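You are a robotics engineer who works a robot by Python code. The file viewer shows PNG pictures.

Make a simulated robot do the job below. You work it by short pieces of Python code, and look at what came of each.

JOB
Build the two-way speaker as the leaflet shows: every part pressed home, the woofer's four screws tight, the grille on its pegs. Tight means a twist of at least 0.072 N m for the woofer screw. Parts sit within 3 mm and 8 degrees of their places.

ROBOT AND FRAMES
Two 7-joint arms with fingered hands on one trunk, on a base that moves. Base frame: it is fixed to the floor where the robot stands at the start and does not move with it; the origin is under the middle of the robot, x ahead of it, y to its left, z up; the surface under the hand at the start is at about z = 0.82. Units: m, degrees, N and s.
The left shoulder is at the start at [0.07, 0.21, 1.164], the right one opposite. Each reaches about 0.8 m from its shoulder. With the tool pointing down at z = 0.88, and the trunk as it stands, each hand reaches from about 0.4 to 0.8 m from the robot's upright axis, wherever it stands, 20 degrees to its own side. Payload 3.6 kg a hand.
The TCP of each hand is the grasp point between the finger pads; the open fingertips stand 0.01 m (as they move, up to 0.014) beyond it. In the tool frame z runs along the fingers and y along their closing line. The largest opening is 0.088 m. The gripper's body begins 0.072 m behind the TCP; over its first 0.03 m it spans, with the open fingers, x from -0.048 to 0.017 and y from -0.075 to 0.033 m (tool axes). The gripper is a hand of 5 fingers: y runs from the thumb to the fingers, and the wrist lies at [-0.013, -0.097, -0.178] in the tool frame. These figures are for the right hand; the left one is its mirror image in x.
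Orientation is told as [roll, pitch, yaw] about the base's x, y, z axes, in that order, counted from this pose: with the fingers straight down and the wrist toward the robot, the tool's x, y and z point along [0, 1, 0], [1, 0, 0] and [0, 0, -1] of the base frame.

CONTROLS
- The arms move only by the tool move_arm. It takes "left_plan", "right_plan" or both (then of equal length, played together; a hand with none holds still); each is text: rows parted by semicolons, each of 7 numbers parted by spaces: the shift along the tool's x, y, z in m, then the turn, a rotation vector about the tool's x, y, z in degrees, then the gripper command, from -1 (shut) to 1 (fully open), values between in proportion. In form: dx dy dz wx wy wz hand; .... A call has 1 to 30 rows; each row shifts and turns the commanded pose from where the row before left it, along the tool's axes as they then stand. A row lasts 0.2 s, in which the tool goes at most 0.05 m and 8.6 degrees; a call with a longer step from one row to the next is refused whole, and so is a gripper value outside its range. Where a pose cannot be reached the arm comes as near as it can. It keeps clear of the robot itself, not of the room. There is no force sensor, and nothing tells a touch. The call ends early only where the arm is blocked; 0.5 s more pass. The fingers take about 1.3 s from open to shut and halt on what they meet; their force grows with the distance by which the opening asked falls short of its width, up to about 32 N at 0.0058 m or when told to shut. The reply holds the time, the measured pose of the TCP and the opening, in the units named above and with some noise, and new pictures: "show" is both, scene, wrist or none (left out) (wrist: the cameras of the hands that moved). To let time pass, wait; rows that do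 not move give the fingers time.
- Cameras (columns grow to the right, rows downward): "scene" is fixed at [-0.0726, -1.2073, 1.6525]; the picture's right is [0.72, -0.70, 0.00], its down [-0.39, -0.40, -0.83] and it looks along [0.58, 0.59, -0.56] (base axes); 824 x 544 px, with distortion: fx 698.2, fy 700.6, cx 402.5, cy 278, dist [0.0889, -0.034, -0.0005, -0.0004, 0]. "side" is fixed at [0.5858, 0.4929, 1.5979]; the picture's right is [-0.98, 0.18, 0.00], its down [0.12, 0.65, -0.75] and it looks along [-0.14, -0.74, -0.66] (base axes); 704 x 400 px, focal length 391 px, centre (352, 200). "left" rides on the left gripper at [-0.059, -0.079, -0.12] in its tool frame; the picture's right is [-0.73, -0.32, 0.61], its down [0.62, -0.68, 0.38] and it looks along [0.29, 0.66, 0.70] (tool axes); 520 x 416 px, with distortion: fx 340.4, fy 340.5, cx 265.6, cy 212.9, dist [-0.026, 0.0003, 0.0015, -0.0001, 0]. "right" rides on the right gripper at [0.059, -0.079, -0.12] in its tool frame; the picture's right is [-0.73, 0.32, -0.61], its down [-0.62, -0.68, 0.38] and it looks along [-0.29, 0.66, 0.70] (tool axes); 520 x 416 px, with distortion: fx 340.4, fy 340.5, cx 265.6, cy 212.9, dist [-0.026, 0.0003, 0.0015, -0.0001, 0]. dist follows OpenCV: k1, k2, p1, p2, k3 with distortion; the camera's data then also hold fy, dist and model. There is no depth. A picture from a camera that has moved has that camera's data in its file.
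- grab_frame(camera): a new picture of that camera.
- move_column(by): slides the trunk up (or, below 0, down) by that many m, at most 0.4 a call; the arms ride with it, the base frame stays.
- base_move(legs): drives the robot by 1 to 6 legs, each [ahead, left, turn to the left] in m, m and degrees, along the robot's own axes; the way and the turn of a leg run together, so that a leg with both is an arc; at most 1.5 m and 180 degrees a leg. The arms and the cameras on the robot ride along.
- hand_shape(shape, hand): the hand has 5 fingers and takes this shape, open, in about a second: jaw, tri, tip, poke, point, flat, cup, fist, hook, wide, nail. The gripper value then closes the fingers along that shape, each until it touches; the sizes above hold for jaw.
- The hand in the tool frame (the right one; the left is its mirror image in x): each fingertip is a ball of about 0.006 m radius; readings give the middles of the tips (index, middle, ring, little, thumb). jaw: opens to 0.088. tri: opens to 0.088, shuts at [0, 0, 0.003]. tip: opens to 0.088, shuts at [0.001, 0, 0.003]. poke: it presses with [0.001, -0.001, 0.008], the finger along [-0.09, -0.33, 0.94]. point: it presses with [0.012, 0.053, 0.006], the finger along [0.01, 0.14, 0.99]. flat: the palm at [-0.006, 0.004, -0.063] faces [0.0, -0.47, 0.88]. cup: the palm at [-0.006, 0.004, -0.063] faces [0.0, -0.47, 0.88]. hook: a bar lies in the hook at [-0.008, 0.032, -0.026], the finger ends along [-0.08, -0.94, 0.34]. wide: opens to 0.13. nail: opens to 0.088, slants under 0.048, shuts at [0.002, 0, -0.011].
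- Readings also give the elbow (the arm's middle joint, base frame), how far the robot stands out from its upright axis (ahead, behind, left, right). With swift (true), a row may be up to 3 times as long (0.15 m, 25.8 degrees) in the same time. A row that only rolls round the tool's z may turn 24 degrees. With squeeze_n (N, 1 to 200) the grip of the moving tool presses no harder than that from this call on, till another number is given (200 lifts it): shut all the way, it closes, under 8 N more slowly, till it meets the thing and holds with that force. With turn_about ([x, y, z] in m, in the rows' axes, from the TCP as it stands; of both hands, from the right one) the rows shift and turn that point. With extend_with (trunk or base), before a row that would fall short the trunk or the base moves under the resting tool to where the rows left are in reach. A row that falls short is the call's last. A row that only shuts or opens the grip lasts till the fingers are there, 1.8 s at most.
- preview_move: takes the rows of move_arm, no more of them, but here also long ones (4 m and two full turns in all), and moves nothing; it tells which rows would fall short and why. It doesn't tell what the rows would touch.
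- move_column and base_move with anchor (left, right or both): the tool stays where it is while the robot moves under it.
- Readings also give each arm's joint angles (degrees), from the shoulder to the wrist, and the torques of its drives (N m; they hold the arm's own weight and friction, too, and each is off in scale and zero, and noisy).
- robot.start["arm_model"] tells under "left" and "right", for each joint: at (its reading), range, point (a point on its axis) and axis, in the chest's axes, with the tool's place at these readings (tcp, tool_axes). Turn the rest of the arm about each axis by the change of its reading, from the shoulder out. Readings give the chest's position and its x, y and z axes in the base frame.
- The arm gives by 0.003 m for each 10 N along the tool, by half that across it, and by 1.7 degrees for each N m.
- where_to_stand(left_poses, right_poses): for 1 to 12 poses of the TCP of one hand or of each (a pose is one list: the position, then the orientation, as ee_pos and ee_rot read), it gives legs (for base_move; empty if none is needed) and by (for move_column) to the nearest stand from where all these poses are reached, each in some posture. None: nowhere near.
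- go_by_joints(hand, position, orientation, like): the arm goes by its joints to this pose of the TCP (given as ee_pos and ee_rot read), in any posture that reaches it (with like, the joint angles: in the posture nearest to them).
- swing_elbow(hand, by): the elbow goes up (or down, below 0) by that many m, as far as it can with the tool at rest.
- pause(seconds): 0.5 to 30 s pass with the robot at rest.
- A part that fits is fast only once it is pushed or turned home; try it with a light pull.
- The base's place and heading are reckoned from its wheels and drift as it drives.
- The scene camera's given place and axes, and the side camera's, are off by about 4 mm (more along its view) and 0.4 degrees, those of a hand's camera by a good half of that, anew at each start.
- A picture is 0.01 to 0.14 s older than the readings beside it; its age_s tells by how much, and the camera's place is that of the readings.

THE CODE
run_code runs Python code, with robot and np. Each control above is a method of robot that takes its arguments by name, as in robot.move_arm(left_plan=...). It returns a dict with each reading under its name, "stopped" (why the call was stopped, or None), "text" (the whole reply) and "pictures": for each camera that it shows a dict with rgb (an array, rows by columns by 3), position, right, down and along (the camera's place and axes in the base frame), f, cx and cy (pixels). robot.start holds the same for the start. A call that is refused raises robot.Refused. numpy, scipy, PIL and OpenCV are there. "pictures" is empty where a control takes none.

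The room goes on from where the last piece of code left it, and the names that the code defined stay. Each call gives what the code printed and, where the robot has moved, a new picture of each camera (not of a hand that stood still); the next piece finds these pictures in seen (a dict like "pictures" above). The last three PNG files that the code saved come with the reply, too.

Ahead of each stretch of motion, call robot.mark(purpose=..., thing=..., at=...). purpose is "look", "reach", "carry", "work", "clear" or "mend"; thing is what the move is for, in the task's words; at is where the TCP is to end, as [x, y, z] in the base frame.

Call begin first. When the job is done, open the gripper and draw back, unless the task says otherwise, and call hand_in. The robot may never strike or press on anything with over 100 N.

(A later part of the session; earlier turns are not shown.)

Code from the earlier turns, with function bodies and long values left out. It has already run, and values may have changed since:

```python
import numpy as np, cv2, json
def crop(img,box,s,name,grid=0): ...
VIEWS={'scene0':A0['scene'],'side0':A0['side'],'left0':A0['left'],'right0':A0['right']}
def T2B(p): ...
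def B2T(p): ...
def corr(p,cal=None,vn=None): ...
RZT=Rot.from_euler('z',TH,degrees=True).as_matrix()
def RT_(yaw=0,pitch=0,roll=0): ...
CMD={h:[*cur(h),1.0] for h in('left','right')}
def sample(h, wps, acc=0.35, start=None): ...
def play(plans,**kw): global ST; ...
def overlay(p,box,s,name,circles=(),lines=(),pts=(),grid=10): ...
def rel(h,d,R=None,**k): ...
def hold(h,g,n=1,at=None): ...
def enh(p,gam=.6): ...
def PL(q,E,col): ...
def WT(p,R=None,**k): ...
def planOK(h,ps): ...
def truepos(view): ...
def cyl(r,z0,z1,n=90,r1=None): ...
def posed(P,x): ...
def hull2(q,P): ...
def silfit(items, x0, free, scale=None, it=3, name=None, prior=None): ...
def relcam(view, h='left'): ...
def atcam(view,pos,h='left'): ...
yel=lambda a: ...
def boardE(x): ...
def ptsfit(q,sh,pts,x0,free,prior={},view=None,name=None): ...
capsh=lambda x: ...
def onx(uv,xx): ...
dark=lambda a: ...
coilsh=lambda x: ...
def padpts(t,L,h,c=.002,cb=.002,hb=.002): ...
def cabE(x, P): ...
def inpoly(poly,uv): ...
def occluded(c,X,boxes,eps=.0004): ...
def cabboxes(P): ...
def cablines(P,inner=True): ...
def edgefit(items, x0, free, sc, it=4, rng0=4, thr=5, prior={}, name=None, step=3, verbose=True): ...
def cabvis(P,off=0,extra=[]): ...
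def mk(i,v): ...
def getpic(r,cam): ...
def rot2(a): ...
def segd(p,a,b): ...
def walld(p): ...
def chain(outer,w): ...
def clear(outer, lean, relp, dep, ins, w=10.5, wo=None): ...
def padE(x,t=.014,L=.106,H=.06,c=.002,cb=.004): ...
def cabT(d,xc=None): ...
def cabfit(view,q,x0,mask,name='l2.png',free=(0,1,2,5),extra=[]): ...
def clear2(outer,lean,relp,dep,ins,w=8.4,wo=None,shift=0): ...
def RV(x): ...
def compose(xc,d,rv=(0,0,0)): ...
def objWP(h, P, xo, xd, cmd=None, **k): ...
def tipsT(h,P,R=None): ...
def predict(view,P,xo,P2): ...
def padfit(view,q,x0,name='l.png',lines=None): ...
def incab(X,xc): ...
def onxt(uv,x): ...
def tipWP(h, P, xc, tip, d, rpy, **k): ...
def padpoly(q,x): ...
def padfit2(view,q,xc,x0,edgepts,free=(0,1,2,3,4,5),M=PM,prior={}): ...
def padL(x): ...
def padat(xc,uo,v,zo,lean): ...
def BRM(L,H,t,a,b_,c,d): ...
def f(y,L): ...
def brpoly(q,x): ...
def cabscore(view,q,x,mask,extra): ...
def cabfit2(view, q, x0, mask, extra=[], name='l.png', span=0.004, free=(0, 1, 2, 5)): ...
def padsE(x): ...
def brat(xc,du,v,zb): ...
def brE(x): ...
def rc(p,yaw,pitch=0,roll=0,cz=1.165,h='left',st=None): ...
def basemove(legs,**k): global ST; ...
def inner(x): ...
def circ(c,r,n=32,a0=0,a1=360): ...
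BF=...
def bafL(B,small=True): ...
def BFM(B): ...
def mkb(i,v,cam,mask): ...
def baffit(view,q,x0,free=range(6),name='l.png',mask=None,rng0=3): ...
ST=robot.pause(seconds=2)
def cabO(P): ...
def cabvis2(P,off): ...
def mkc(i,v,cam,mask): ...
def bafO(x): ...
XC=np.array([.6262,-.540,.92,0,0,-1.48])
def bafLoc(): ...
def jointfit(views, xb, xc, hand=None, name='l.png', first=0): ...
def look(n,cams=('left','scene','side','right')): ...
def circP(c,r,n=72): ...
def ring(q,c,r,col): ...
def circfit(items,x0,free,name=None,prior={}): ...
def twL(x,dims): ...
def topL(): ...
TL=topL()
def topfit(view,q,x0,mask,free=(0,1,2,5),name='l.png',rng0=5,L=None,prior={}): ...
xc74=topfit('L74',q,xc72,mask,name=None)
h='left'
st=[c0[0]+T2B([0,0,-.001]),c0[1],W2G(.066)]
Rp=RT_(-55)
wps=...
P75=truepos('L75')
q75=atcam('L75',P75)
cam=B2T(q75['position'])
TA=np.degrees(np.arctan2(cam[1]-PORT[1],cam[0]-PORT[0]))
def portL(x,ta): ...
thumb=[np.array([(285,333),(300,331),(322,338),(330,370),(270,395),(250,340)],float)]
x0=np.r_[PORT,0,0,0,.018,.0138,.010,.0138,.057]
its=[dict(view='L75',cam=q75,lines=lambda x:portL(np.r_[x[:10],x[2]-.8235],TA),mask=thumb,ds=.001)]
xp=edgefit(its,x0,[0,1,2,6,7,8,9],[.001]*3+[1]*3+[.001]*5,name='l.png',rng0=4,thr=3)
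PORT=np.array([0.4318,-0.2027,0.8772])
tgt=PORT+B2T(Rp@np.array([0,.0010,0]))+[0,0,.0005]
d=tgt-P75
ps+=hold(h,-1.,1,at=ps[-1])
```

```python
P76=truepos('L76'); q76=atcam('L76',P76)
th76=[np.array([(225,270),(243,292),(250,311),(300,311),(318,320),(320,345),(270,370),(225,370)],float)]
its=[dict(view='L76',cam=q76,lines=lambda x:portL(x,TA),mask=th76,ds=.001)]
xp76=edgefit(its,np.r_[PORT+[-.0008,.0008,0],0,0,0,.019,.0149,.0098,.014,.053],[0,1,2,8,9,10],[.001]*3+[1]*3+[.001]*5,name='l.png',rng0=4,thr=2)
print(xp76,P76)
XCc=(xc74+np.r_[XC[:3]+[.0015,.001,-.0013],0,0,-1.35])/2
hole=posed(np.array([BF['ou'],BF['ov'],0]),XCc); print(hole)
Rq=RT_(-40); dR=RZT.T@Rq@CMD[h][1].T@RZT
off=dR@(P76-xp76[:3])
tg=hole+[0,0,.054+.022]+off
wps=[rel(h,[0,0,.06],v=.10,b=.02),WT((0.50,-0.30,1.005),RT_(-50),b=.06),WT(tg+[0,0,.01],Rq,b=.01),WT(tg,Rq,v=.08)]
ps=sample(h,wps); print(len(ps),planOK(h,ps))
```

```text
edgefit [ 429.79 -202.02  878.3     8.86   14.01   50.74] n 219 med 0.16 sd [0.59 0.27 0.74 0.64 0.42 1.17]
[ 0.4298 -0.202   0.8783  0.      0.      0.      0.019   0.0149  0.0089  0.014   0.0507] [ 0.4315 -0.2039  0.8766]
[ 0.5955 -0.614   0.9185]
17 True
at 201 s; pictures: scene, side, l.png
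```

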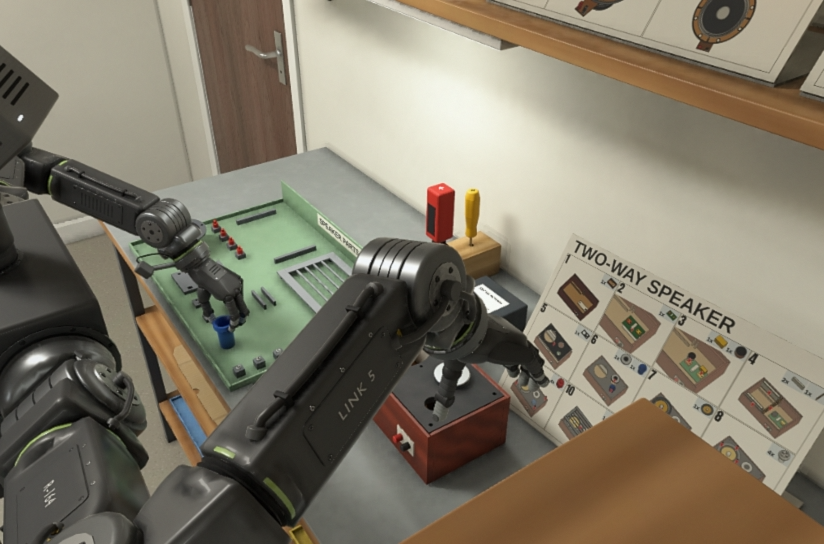

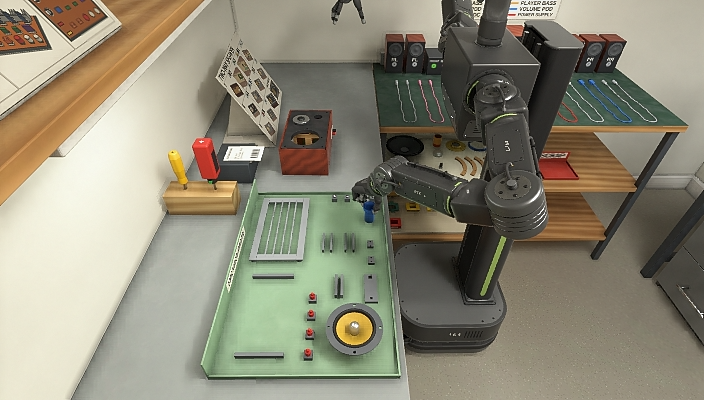

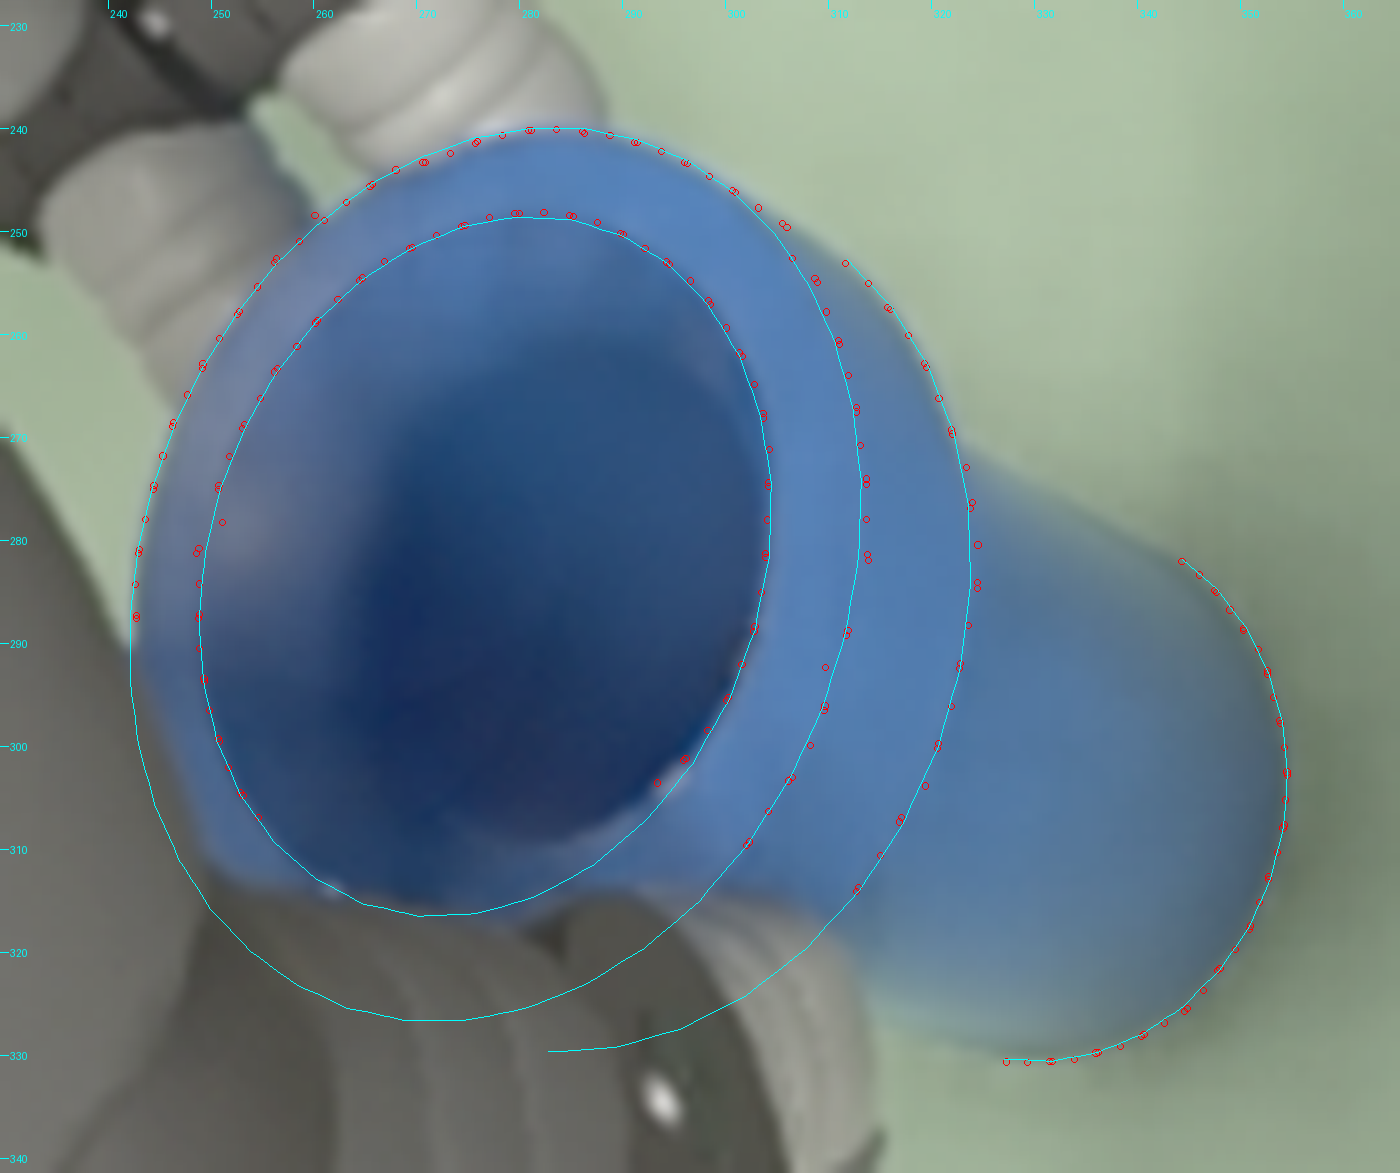

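```python
robot.mark(purpose='carry',thing='port',at=list(T2B(tg)))
play({h:ps},squeeze_n=12)
look(77)
P77=truepos('L77'); q77=atcam('L77',P77)
xp77=np.r_[predict('L76',P76,xp76[:6],P77),xp76[6:]]
cam=B2T(q77['position']); TA=np.degrees(np.arctan2(cam[1]-xp77[1],cam[0]-xp77[0]))-xp77[5]
overlay(enh(VIEWS['L77']),(200,160,460,416),5,'a.png',lines=PL(q77,portL(xp77,TA),(0,255,255))+PL(q77,posed(TL,XCc),(255,255,0)))
crop(enh(VIEWS['D77']),(270,70,350,140),10,'b.png',10)
crop(enh(VIEWS['R77']),(0,0,520,416),2,'c.png',20)
```

```text
TEXT: ["left joints allow a turn about the tool's z of: [70.0, -50.0]"]
left t 205.8 T [ 0.5997 -0.6126  0.9929] rpy [ -0.2   0.  -40.1] err mm [1.2 3.2 0.4] deg [-0.2  0.1 -0.1] w 0.0268 chest 1.1603 
   q [91.7, -2.9, -89.9, 77.7, 65.9, -62.6, 46.1] 
   tq [19.45, 0.31, 4.86, 0.03, -0.34, 0.33, 0.13] stopped None
L77 tool by cam pose [ 0.5983 -0.615   0.9938] minus cmd [-0.2  0.8  1.3] [ 0.1   0.   -0.19]
R77 tool by cam pose [ 0.4887 -0.8264  1.1687] minus cmd [2.1 2.5 1.4] [-0.06 -0.04 -0.01]
at 206 s; pictures: scene, left, side, a.png, b.png, c.png
```

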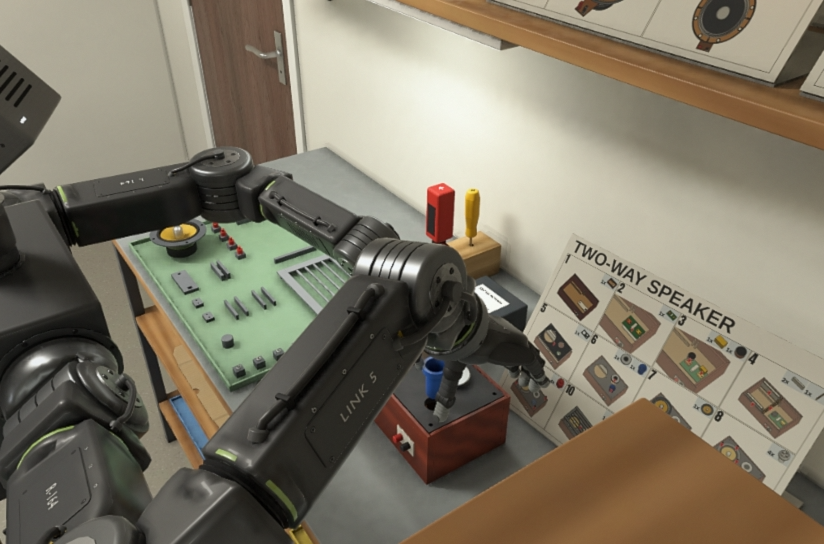

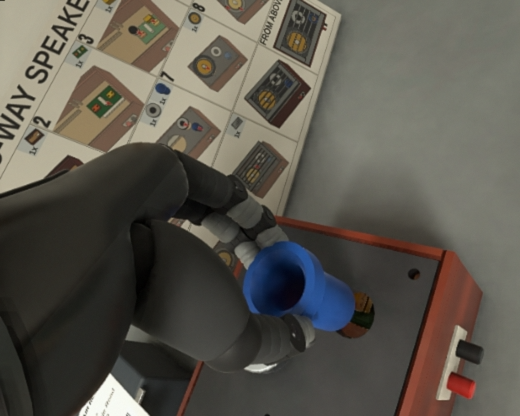

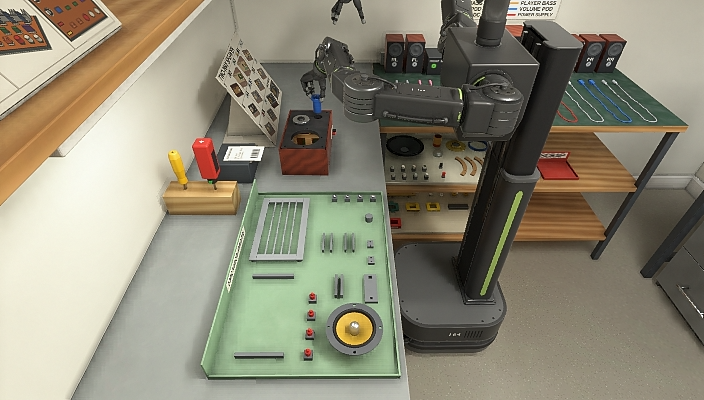

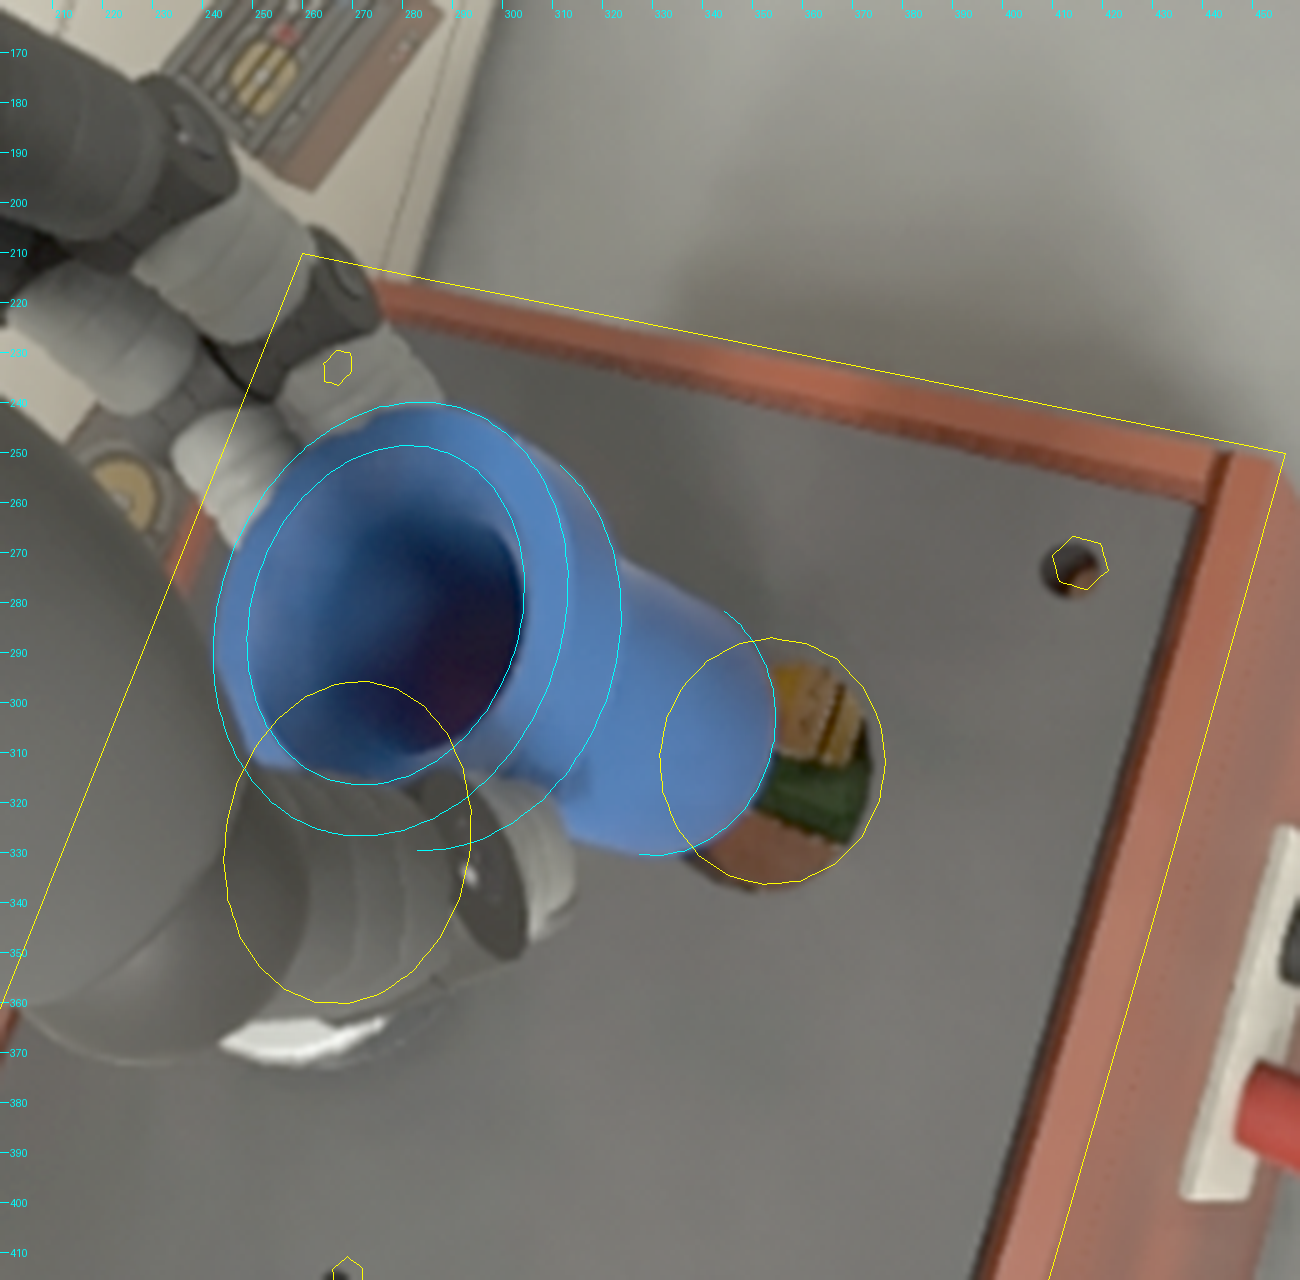

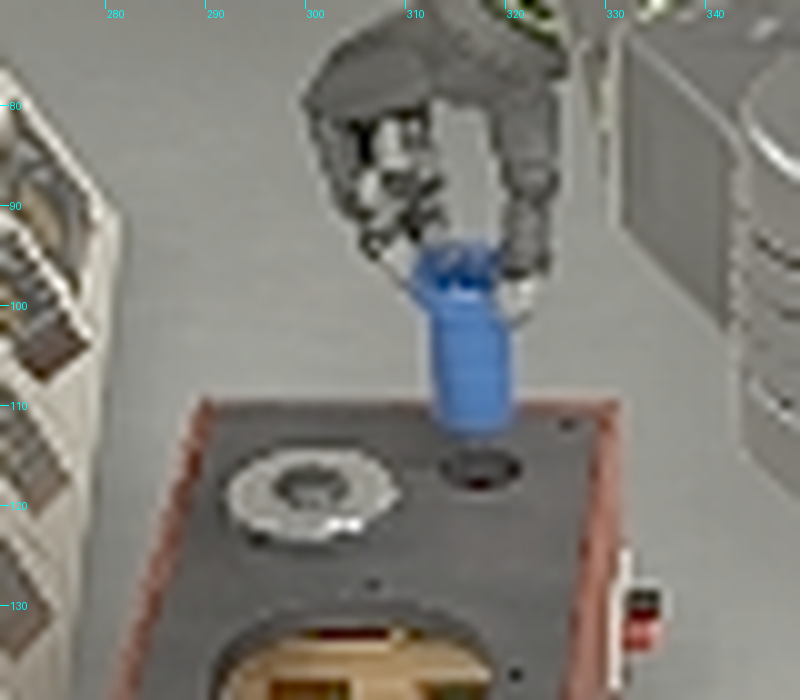

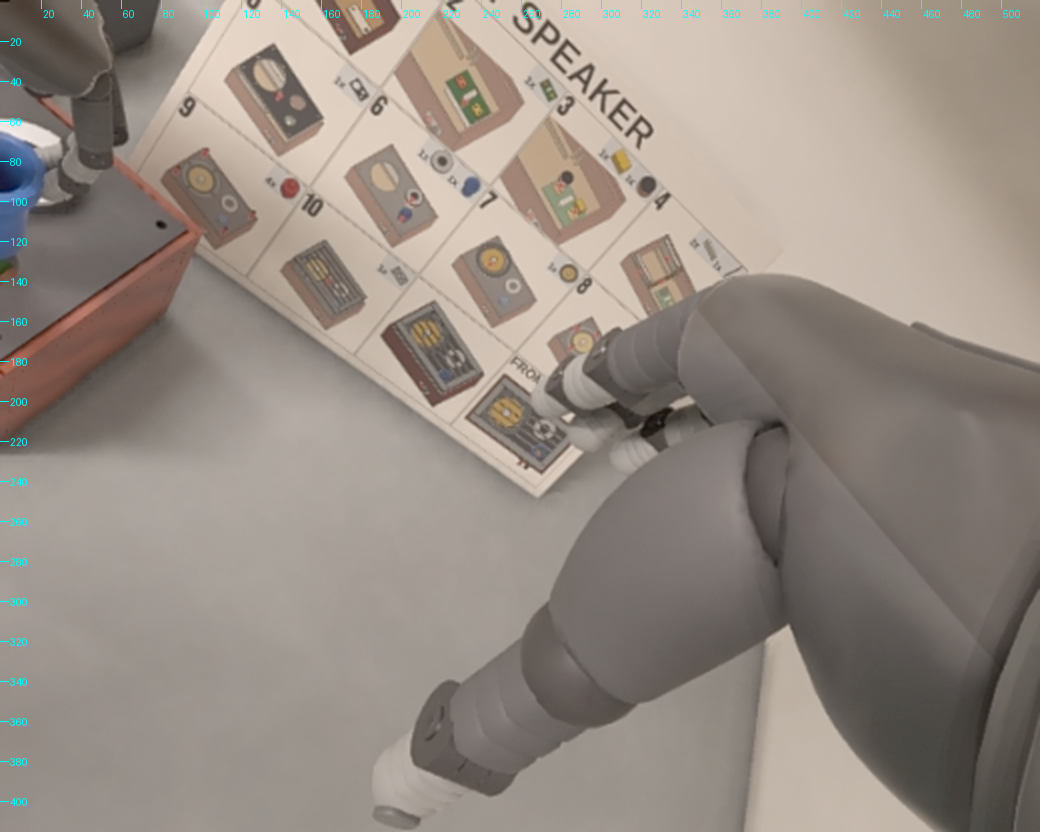

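```python
mask=[np.array([(0,416),(0,185),(120,140),(190,140),(245,175),(278,215),(295,240),(325,265),(358,285),(358,320),(340,335),(318,350),(280,378),(200,380),(170,416)],float)]
xc77=topfit('L77',q77,XCc+[.0015,.001,0,0,0,0],mask)
print('top',incab(xp77[:3],xc77)*1000,'bottom',incab(posed(np.array([0,0,-xp77[10]]),xp77),xc77)*1000,BF['ou'],BF['ov'])
qs=corr(VIEWS['S77']); qd=corr(VIEWS['D77'])
def silh(q,x): 
    H=hull2(q,posed(cyl(x[9],-x[8],-x[10]),x)); H2=hull2(q,posed(cyl(x[6],0,-x[8]),x)); return [(np.vstack([H,H[:1]]),(0,255,255)),(np.vstack([H2,H2[:1]]),(0,255,255))]
overlay(enh(VIEWS['S77']),(405,345,475,435),12,'a.png',lines=silh(qs,xp77)+PL(qs,posed(TL,xc77),(255,255,0)))
overlay(enh(VIEWS['D77']),(285,85,340,130),18,'b.png',lines=silh(qd,xp77)+PL(qd,posed(TL,xc77),(255,255,0)))
```

```text
edgefit [ 627.63 -537.39  920.07   -1.06] n 174 med 0.11 sd [0.44 0.26 1.01 0.18]
top [-29.5335 -76.3746  75.1019] bottom [-29.5335 -76.3746  24.3655] -0.030329415381694348 -0.07578909256952804
at 206 s; pictures: l.png, a.png, b.png
```

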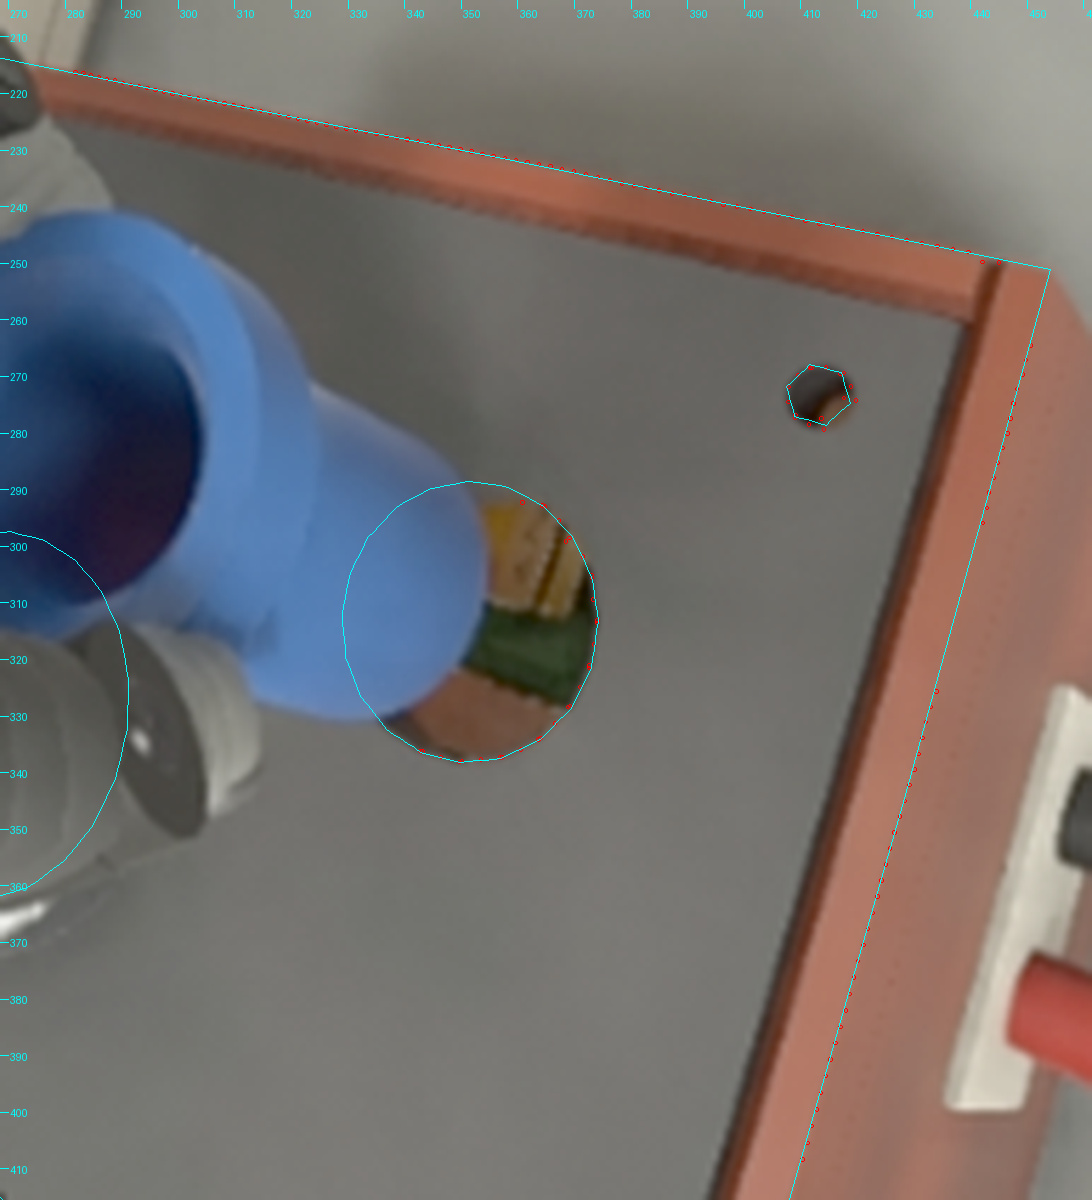

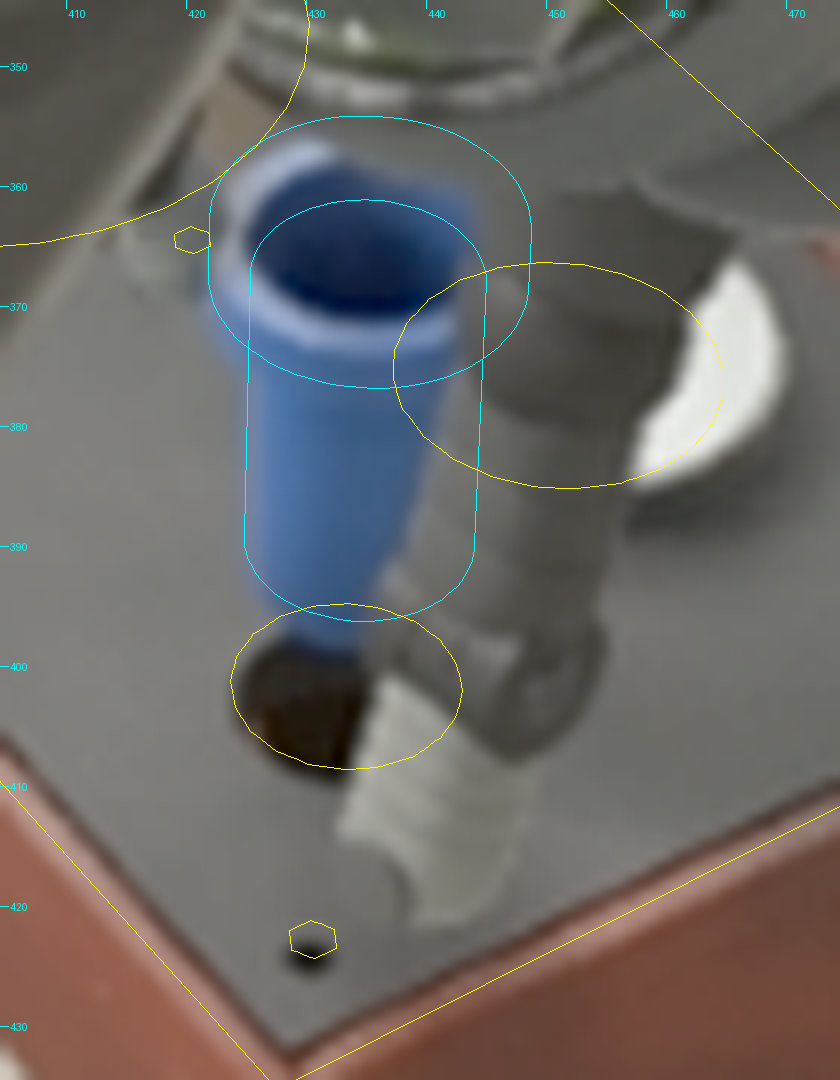

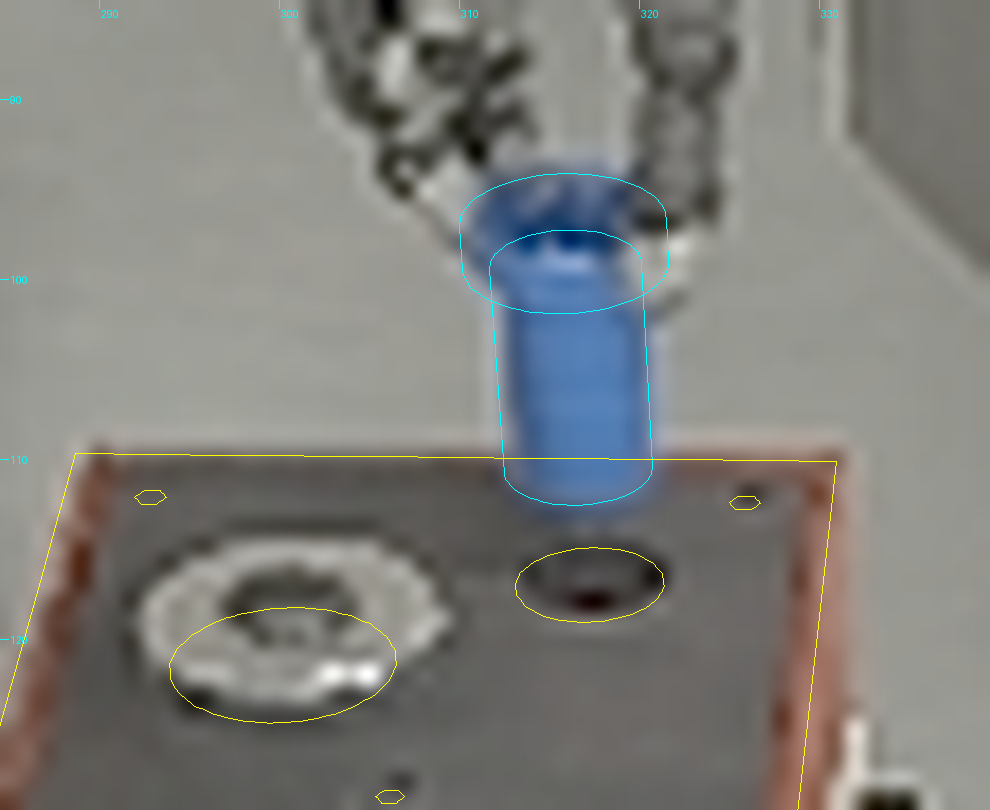

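```python
d=RV(xc77)@np.array([-.0010,.0006,-.018])
robot.mark(purpose='carry',thing='port',at=list(CMD['left'][0]+T2B(d)))
play({'left':sample('left',[rel('left',d,v=.05)])},squeeze_n=12)
look(78,('left','scene','side'))
P78=truepos('L78'); q=atcam('L78',P78)
xp78=np.r_[predict('L76',P76,xp76[:6],P78),xp76[6:]]
xc78=topfit('L78',q,xc77,mask,name=None)
print('top',incab(xp78[:3],xc78)*1000)
overlay(enh(VIEWS['L78']),(230,220,390,360),8,'a.png',lines=PL(q,portL(xp78,TA),(0,255,255))+PL(q,posed(TL,xc78),(255,255,0)))
crop(enh(VIEWS['S78']),(405,355,475,435),12,'b.png',10)
```

```text
TEXT: ["left joints allow a turn about the tool's z of: [70.0, -60.0]"]
left t 206.9 T [ 0.5979 -0.6135  0.9748] rpy [ -0.1   0.1 -40.1] err mm [0.5 1.7 0.3] deg [-0.   0.1 -0.1] w 0.0268 chest 1.1603 
   q [89.9, -2.7, -91.1, 78.3, 63.9, -61.6, 47.2] 
   tq [19.01, 0.01, 4.99, -0.18, -0.31, 0.41, 0.04] stopped None
L78 tool by cam pose [ 0.596  -0.6136  0.9753] minus cmd [-1.5  1.5  0.8] [ 0.08 -0.01 -0.08]
edgefit [ 627.42 -537.93  919.7    -1.07] n 140 med 0.07 sd [1.05 0.98 3.38 0.18]
top [-31.3534 -75.6633  57.1852]
at 207 s; pictures: scene, left, side, a.png, b.png
```

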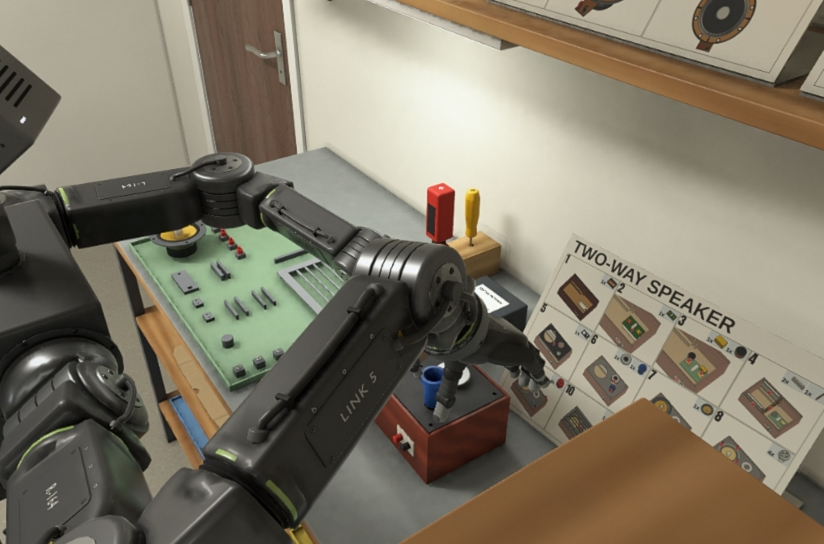

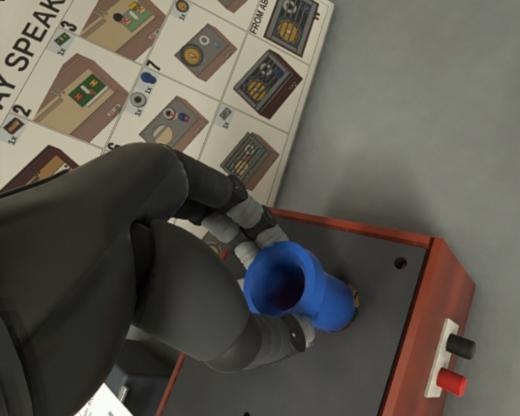

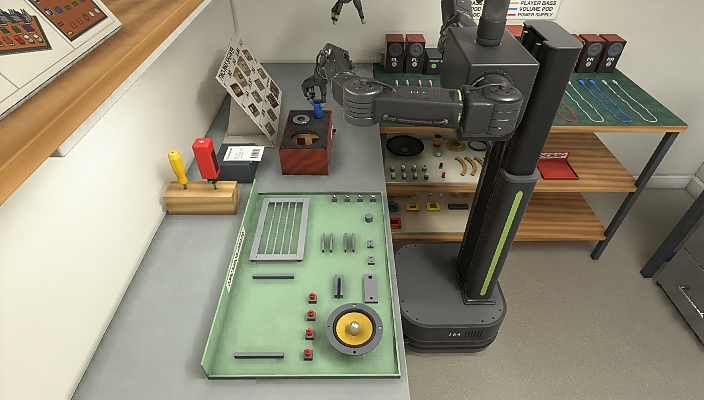

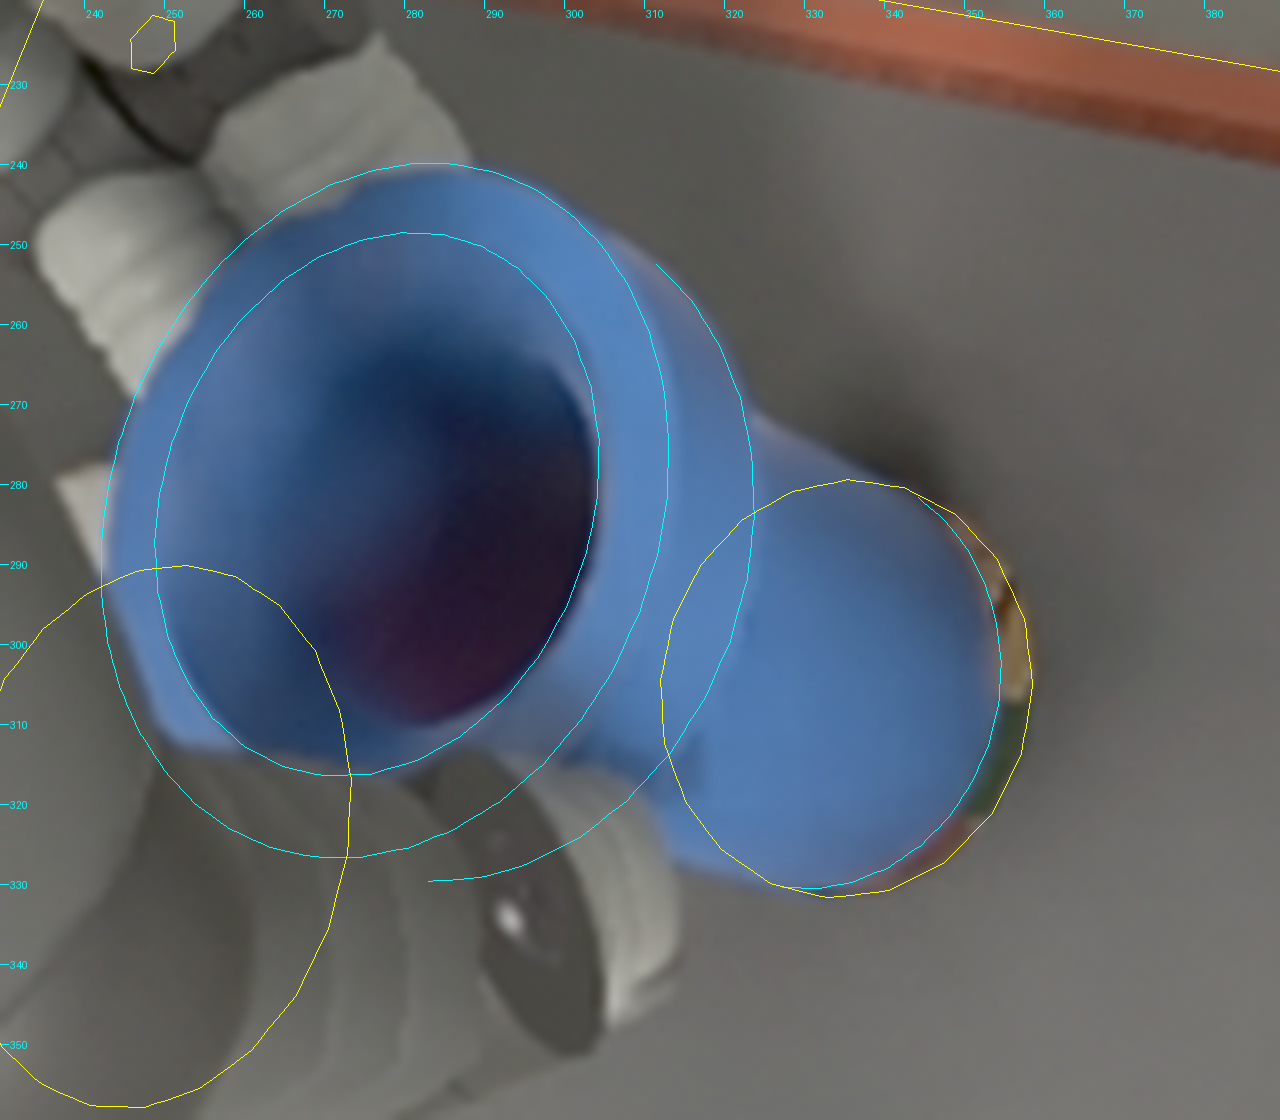

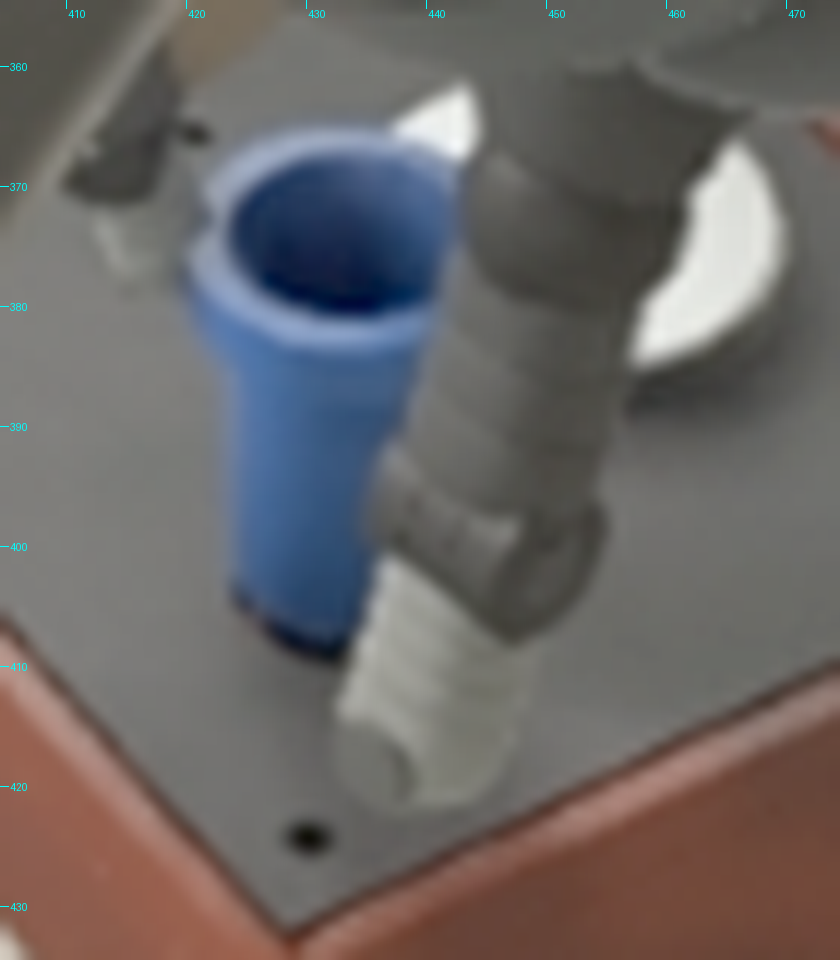

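```python
robot.mark(purpose='carry',thing='port',at=list(CMD['left'][0]+T2B([.0005,0,-.040])))
play({'left':sample('left',[rel('left',[.0004,0,-.012],v=.025,b=.001),rel('left',[.0006,0,-.040],v=.05)])},squeeze_n=12)
look(79,('left','scene'))
P79=truepos('L79'); q=atcam('L79',P79)
xp79=np.r_[predict('L76',P76,xp76[:6],P79),xp76[6:]]
xc79=topfit('L79',q,xc78,mask,name=None)
print('top',incab(xp79[:3],xc79)*1000,'TCP',incab(P79,xc79)*1000)
overlay(enh(VIEWS['L79']),(220,150,440,360),5,'a.png',lines=PL(q,portL(xp79,TA),(0,255,255))+PL(q,posed(TL,xc79),(255,255,0)))
crop(enh(VIEWS['S79']),(405,355,475,435),10,'b.png',10)
```

```text
TEXT: ["left joints allow a turn about the tool's z of: [70.0, -50.0]"]
left t 208.5 T [ 0.5975 -0.6129  0.9354] rpy [ -0.1   0.  -40.2] err mm [-0.5  2.2  0.9] deg [-0.1  0.1 -0.2] w 0.0268 chest 1.1603 
   q [85.8, -2.9, -93.4, 77.3, 59.8, -58.7, 48.2] 
   tq [18.44, -0.26, 4.75, 0.23, -0.38, 0.51, 0.13] stopped None
L79 tool by cam pose [ 0.5984 -0.615   0.9357] minus cmd [0.4 0.1 1.2] [ 0.05  0.06 -0.23]
edgefit [ 627.55 -538.84  918.84   -1.09] n 132 med 0.07 sd [0.88 0.85 2.27 0.18]
top [-30.434  -75.1683  18.5294] TCP [-28.2599 -76.4979  16.8533]
at 209 s; pictures: scene, left, side, a.png, b.png
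```

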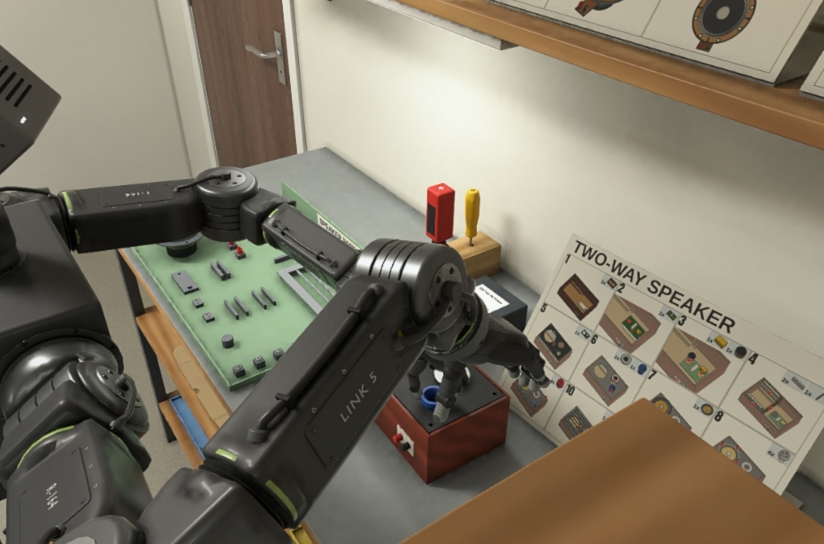

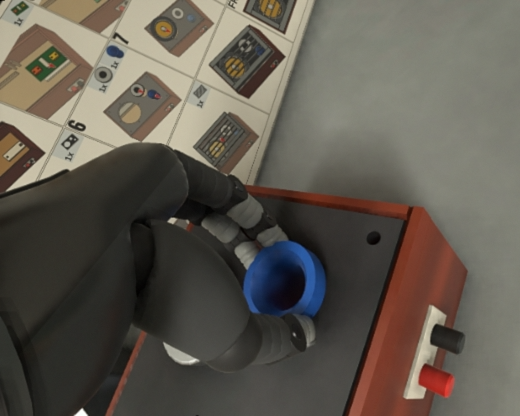

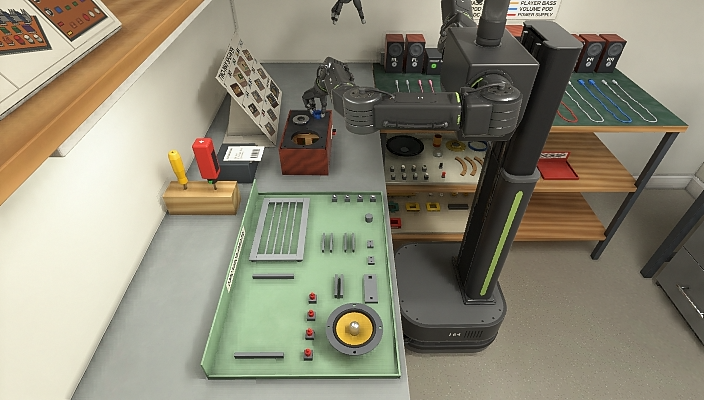

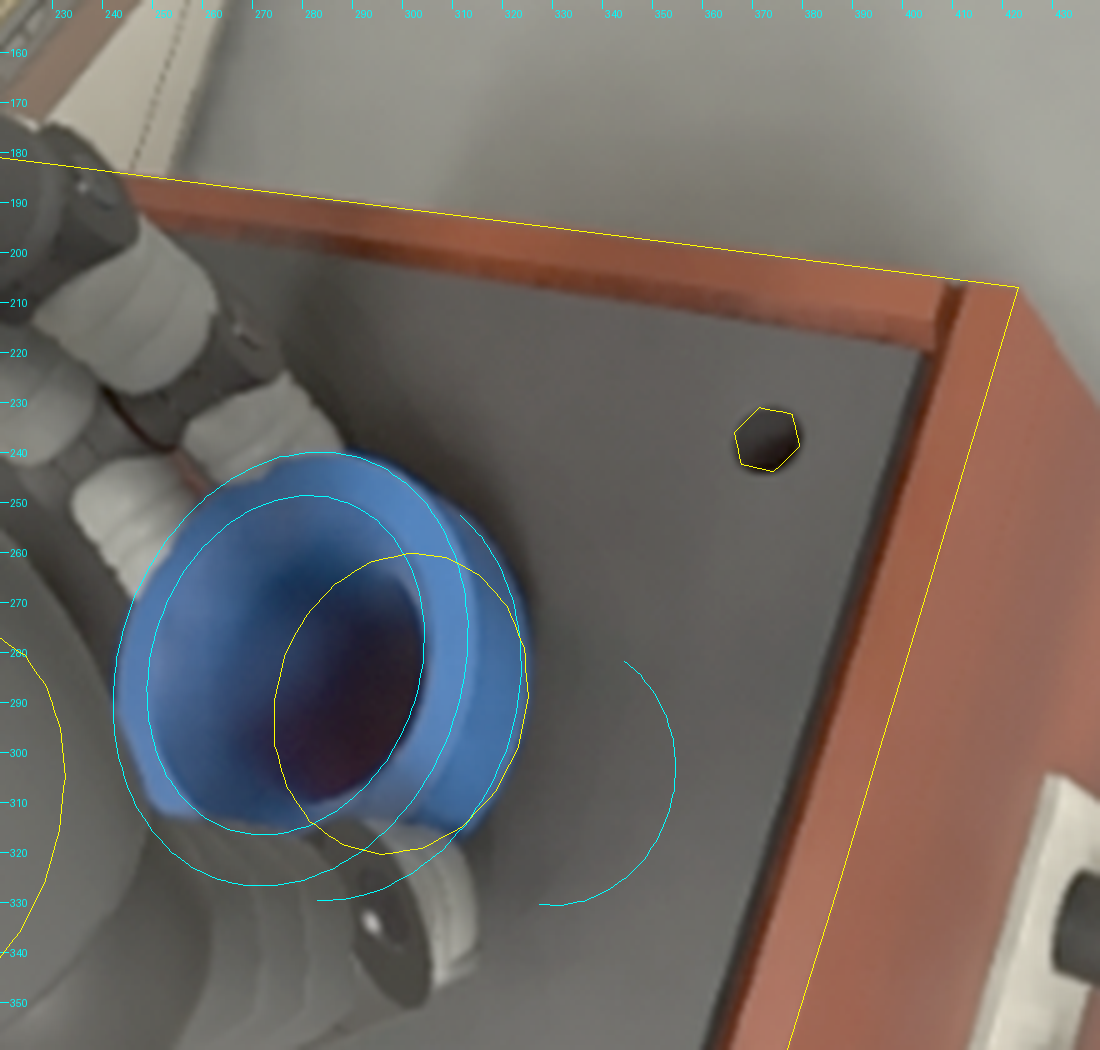

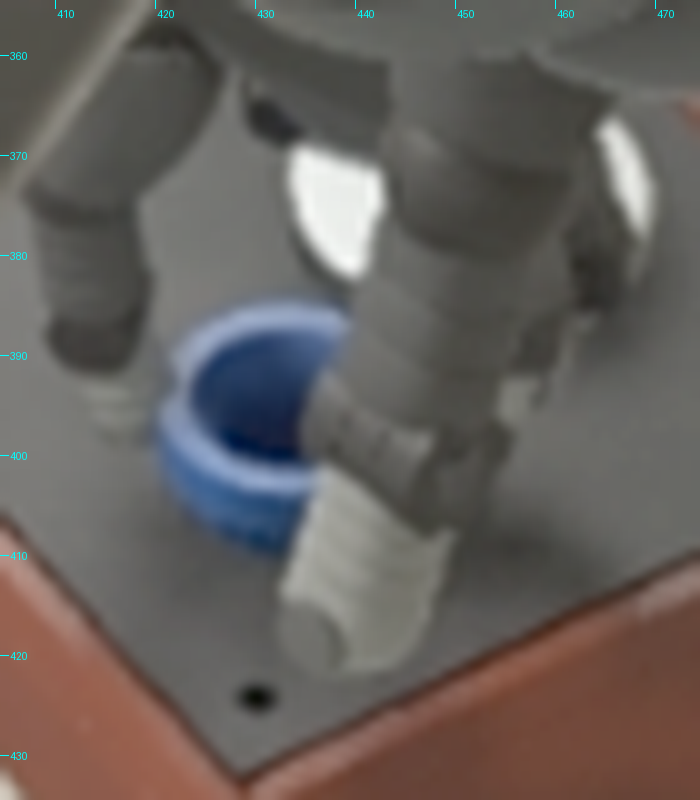

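```python
robot.mark(purpose='work',thing='port',at=list(CMD['left'][0]+T2B([0,0,-.015])))
play({'left':sample('left',[rel('left',[0,0,-.015],v=.02)])},squeeze_n=22)
look(80,('left','scene'))
P80=truepos('L80'); q=atcam('L80',P80)
xp80=np.r_[predict('L76',P76,xp76[:6],P80),xp76[6:]]
xc80=topfit('L80',q,xc79,mask,name=None,prior={2:(.9186,.0005)})
print('top',incab(xp80[:3],xc80)*1000,'TCP',incab(P80,xc80)*1000,ST['left_fingertips'])
overlay(enh(VIEWS['L80']),(220,200,360,360),7,'a.png',lines=PL(q,portL(xp80,TA),(0,255,255))+[ring(q,posed(np.array([BF['ou'],BF['ov'],0]),xc80),.019,(255,255,0))])
crop(enh(VIEWS['S80']),(405,355,475,435),10,'b.png',10)
```

```text
TEXT: ["left joints allow a turn about the tool's z of: [70.0, -50.0]"]
left t 209.7 T [ 0.598  -0.6134  0.9298] rpy [ -0.1  -0.1 -40. ] err mm [-0.1  1.8 10.3] deg [-0.1 -0.   0. ] w 0.0223 chest 1.162 
   q [83.5, -3.1, -92.0, 76.6, 57.8, -59.1, 47.4] 
   tq [7.38, -1.89, -1.13, 0.41, 0.91, -1.13, -0.14] stopped None
L80 tool by cam pose [ 0.5964 -0.6149  0.9308] minus cmd [-1.7  0.3 11.3] [-0.22 -0.07 -0.06]
edgefit [ 627.47 -538.87  918.65   -1.21] n 132 med 0.08 sd [0.37 0.31 0.73 0.19]
top [-30.9669 -75.3629  13.4996] TCP [-28.7902 -76.6881  11.8234] [[-0.0068, 0.0178, 0.0026], [0.0077, 0.0162, 0.0033], [0.0213, -0.0049, -0.0557], [0.0311, -0.0047, -0.0586], [-0.0008, -0.0236, 0.0029]]
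at 210 s; pictures: scene, left, side, a.png, b.png
```

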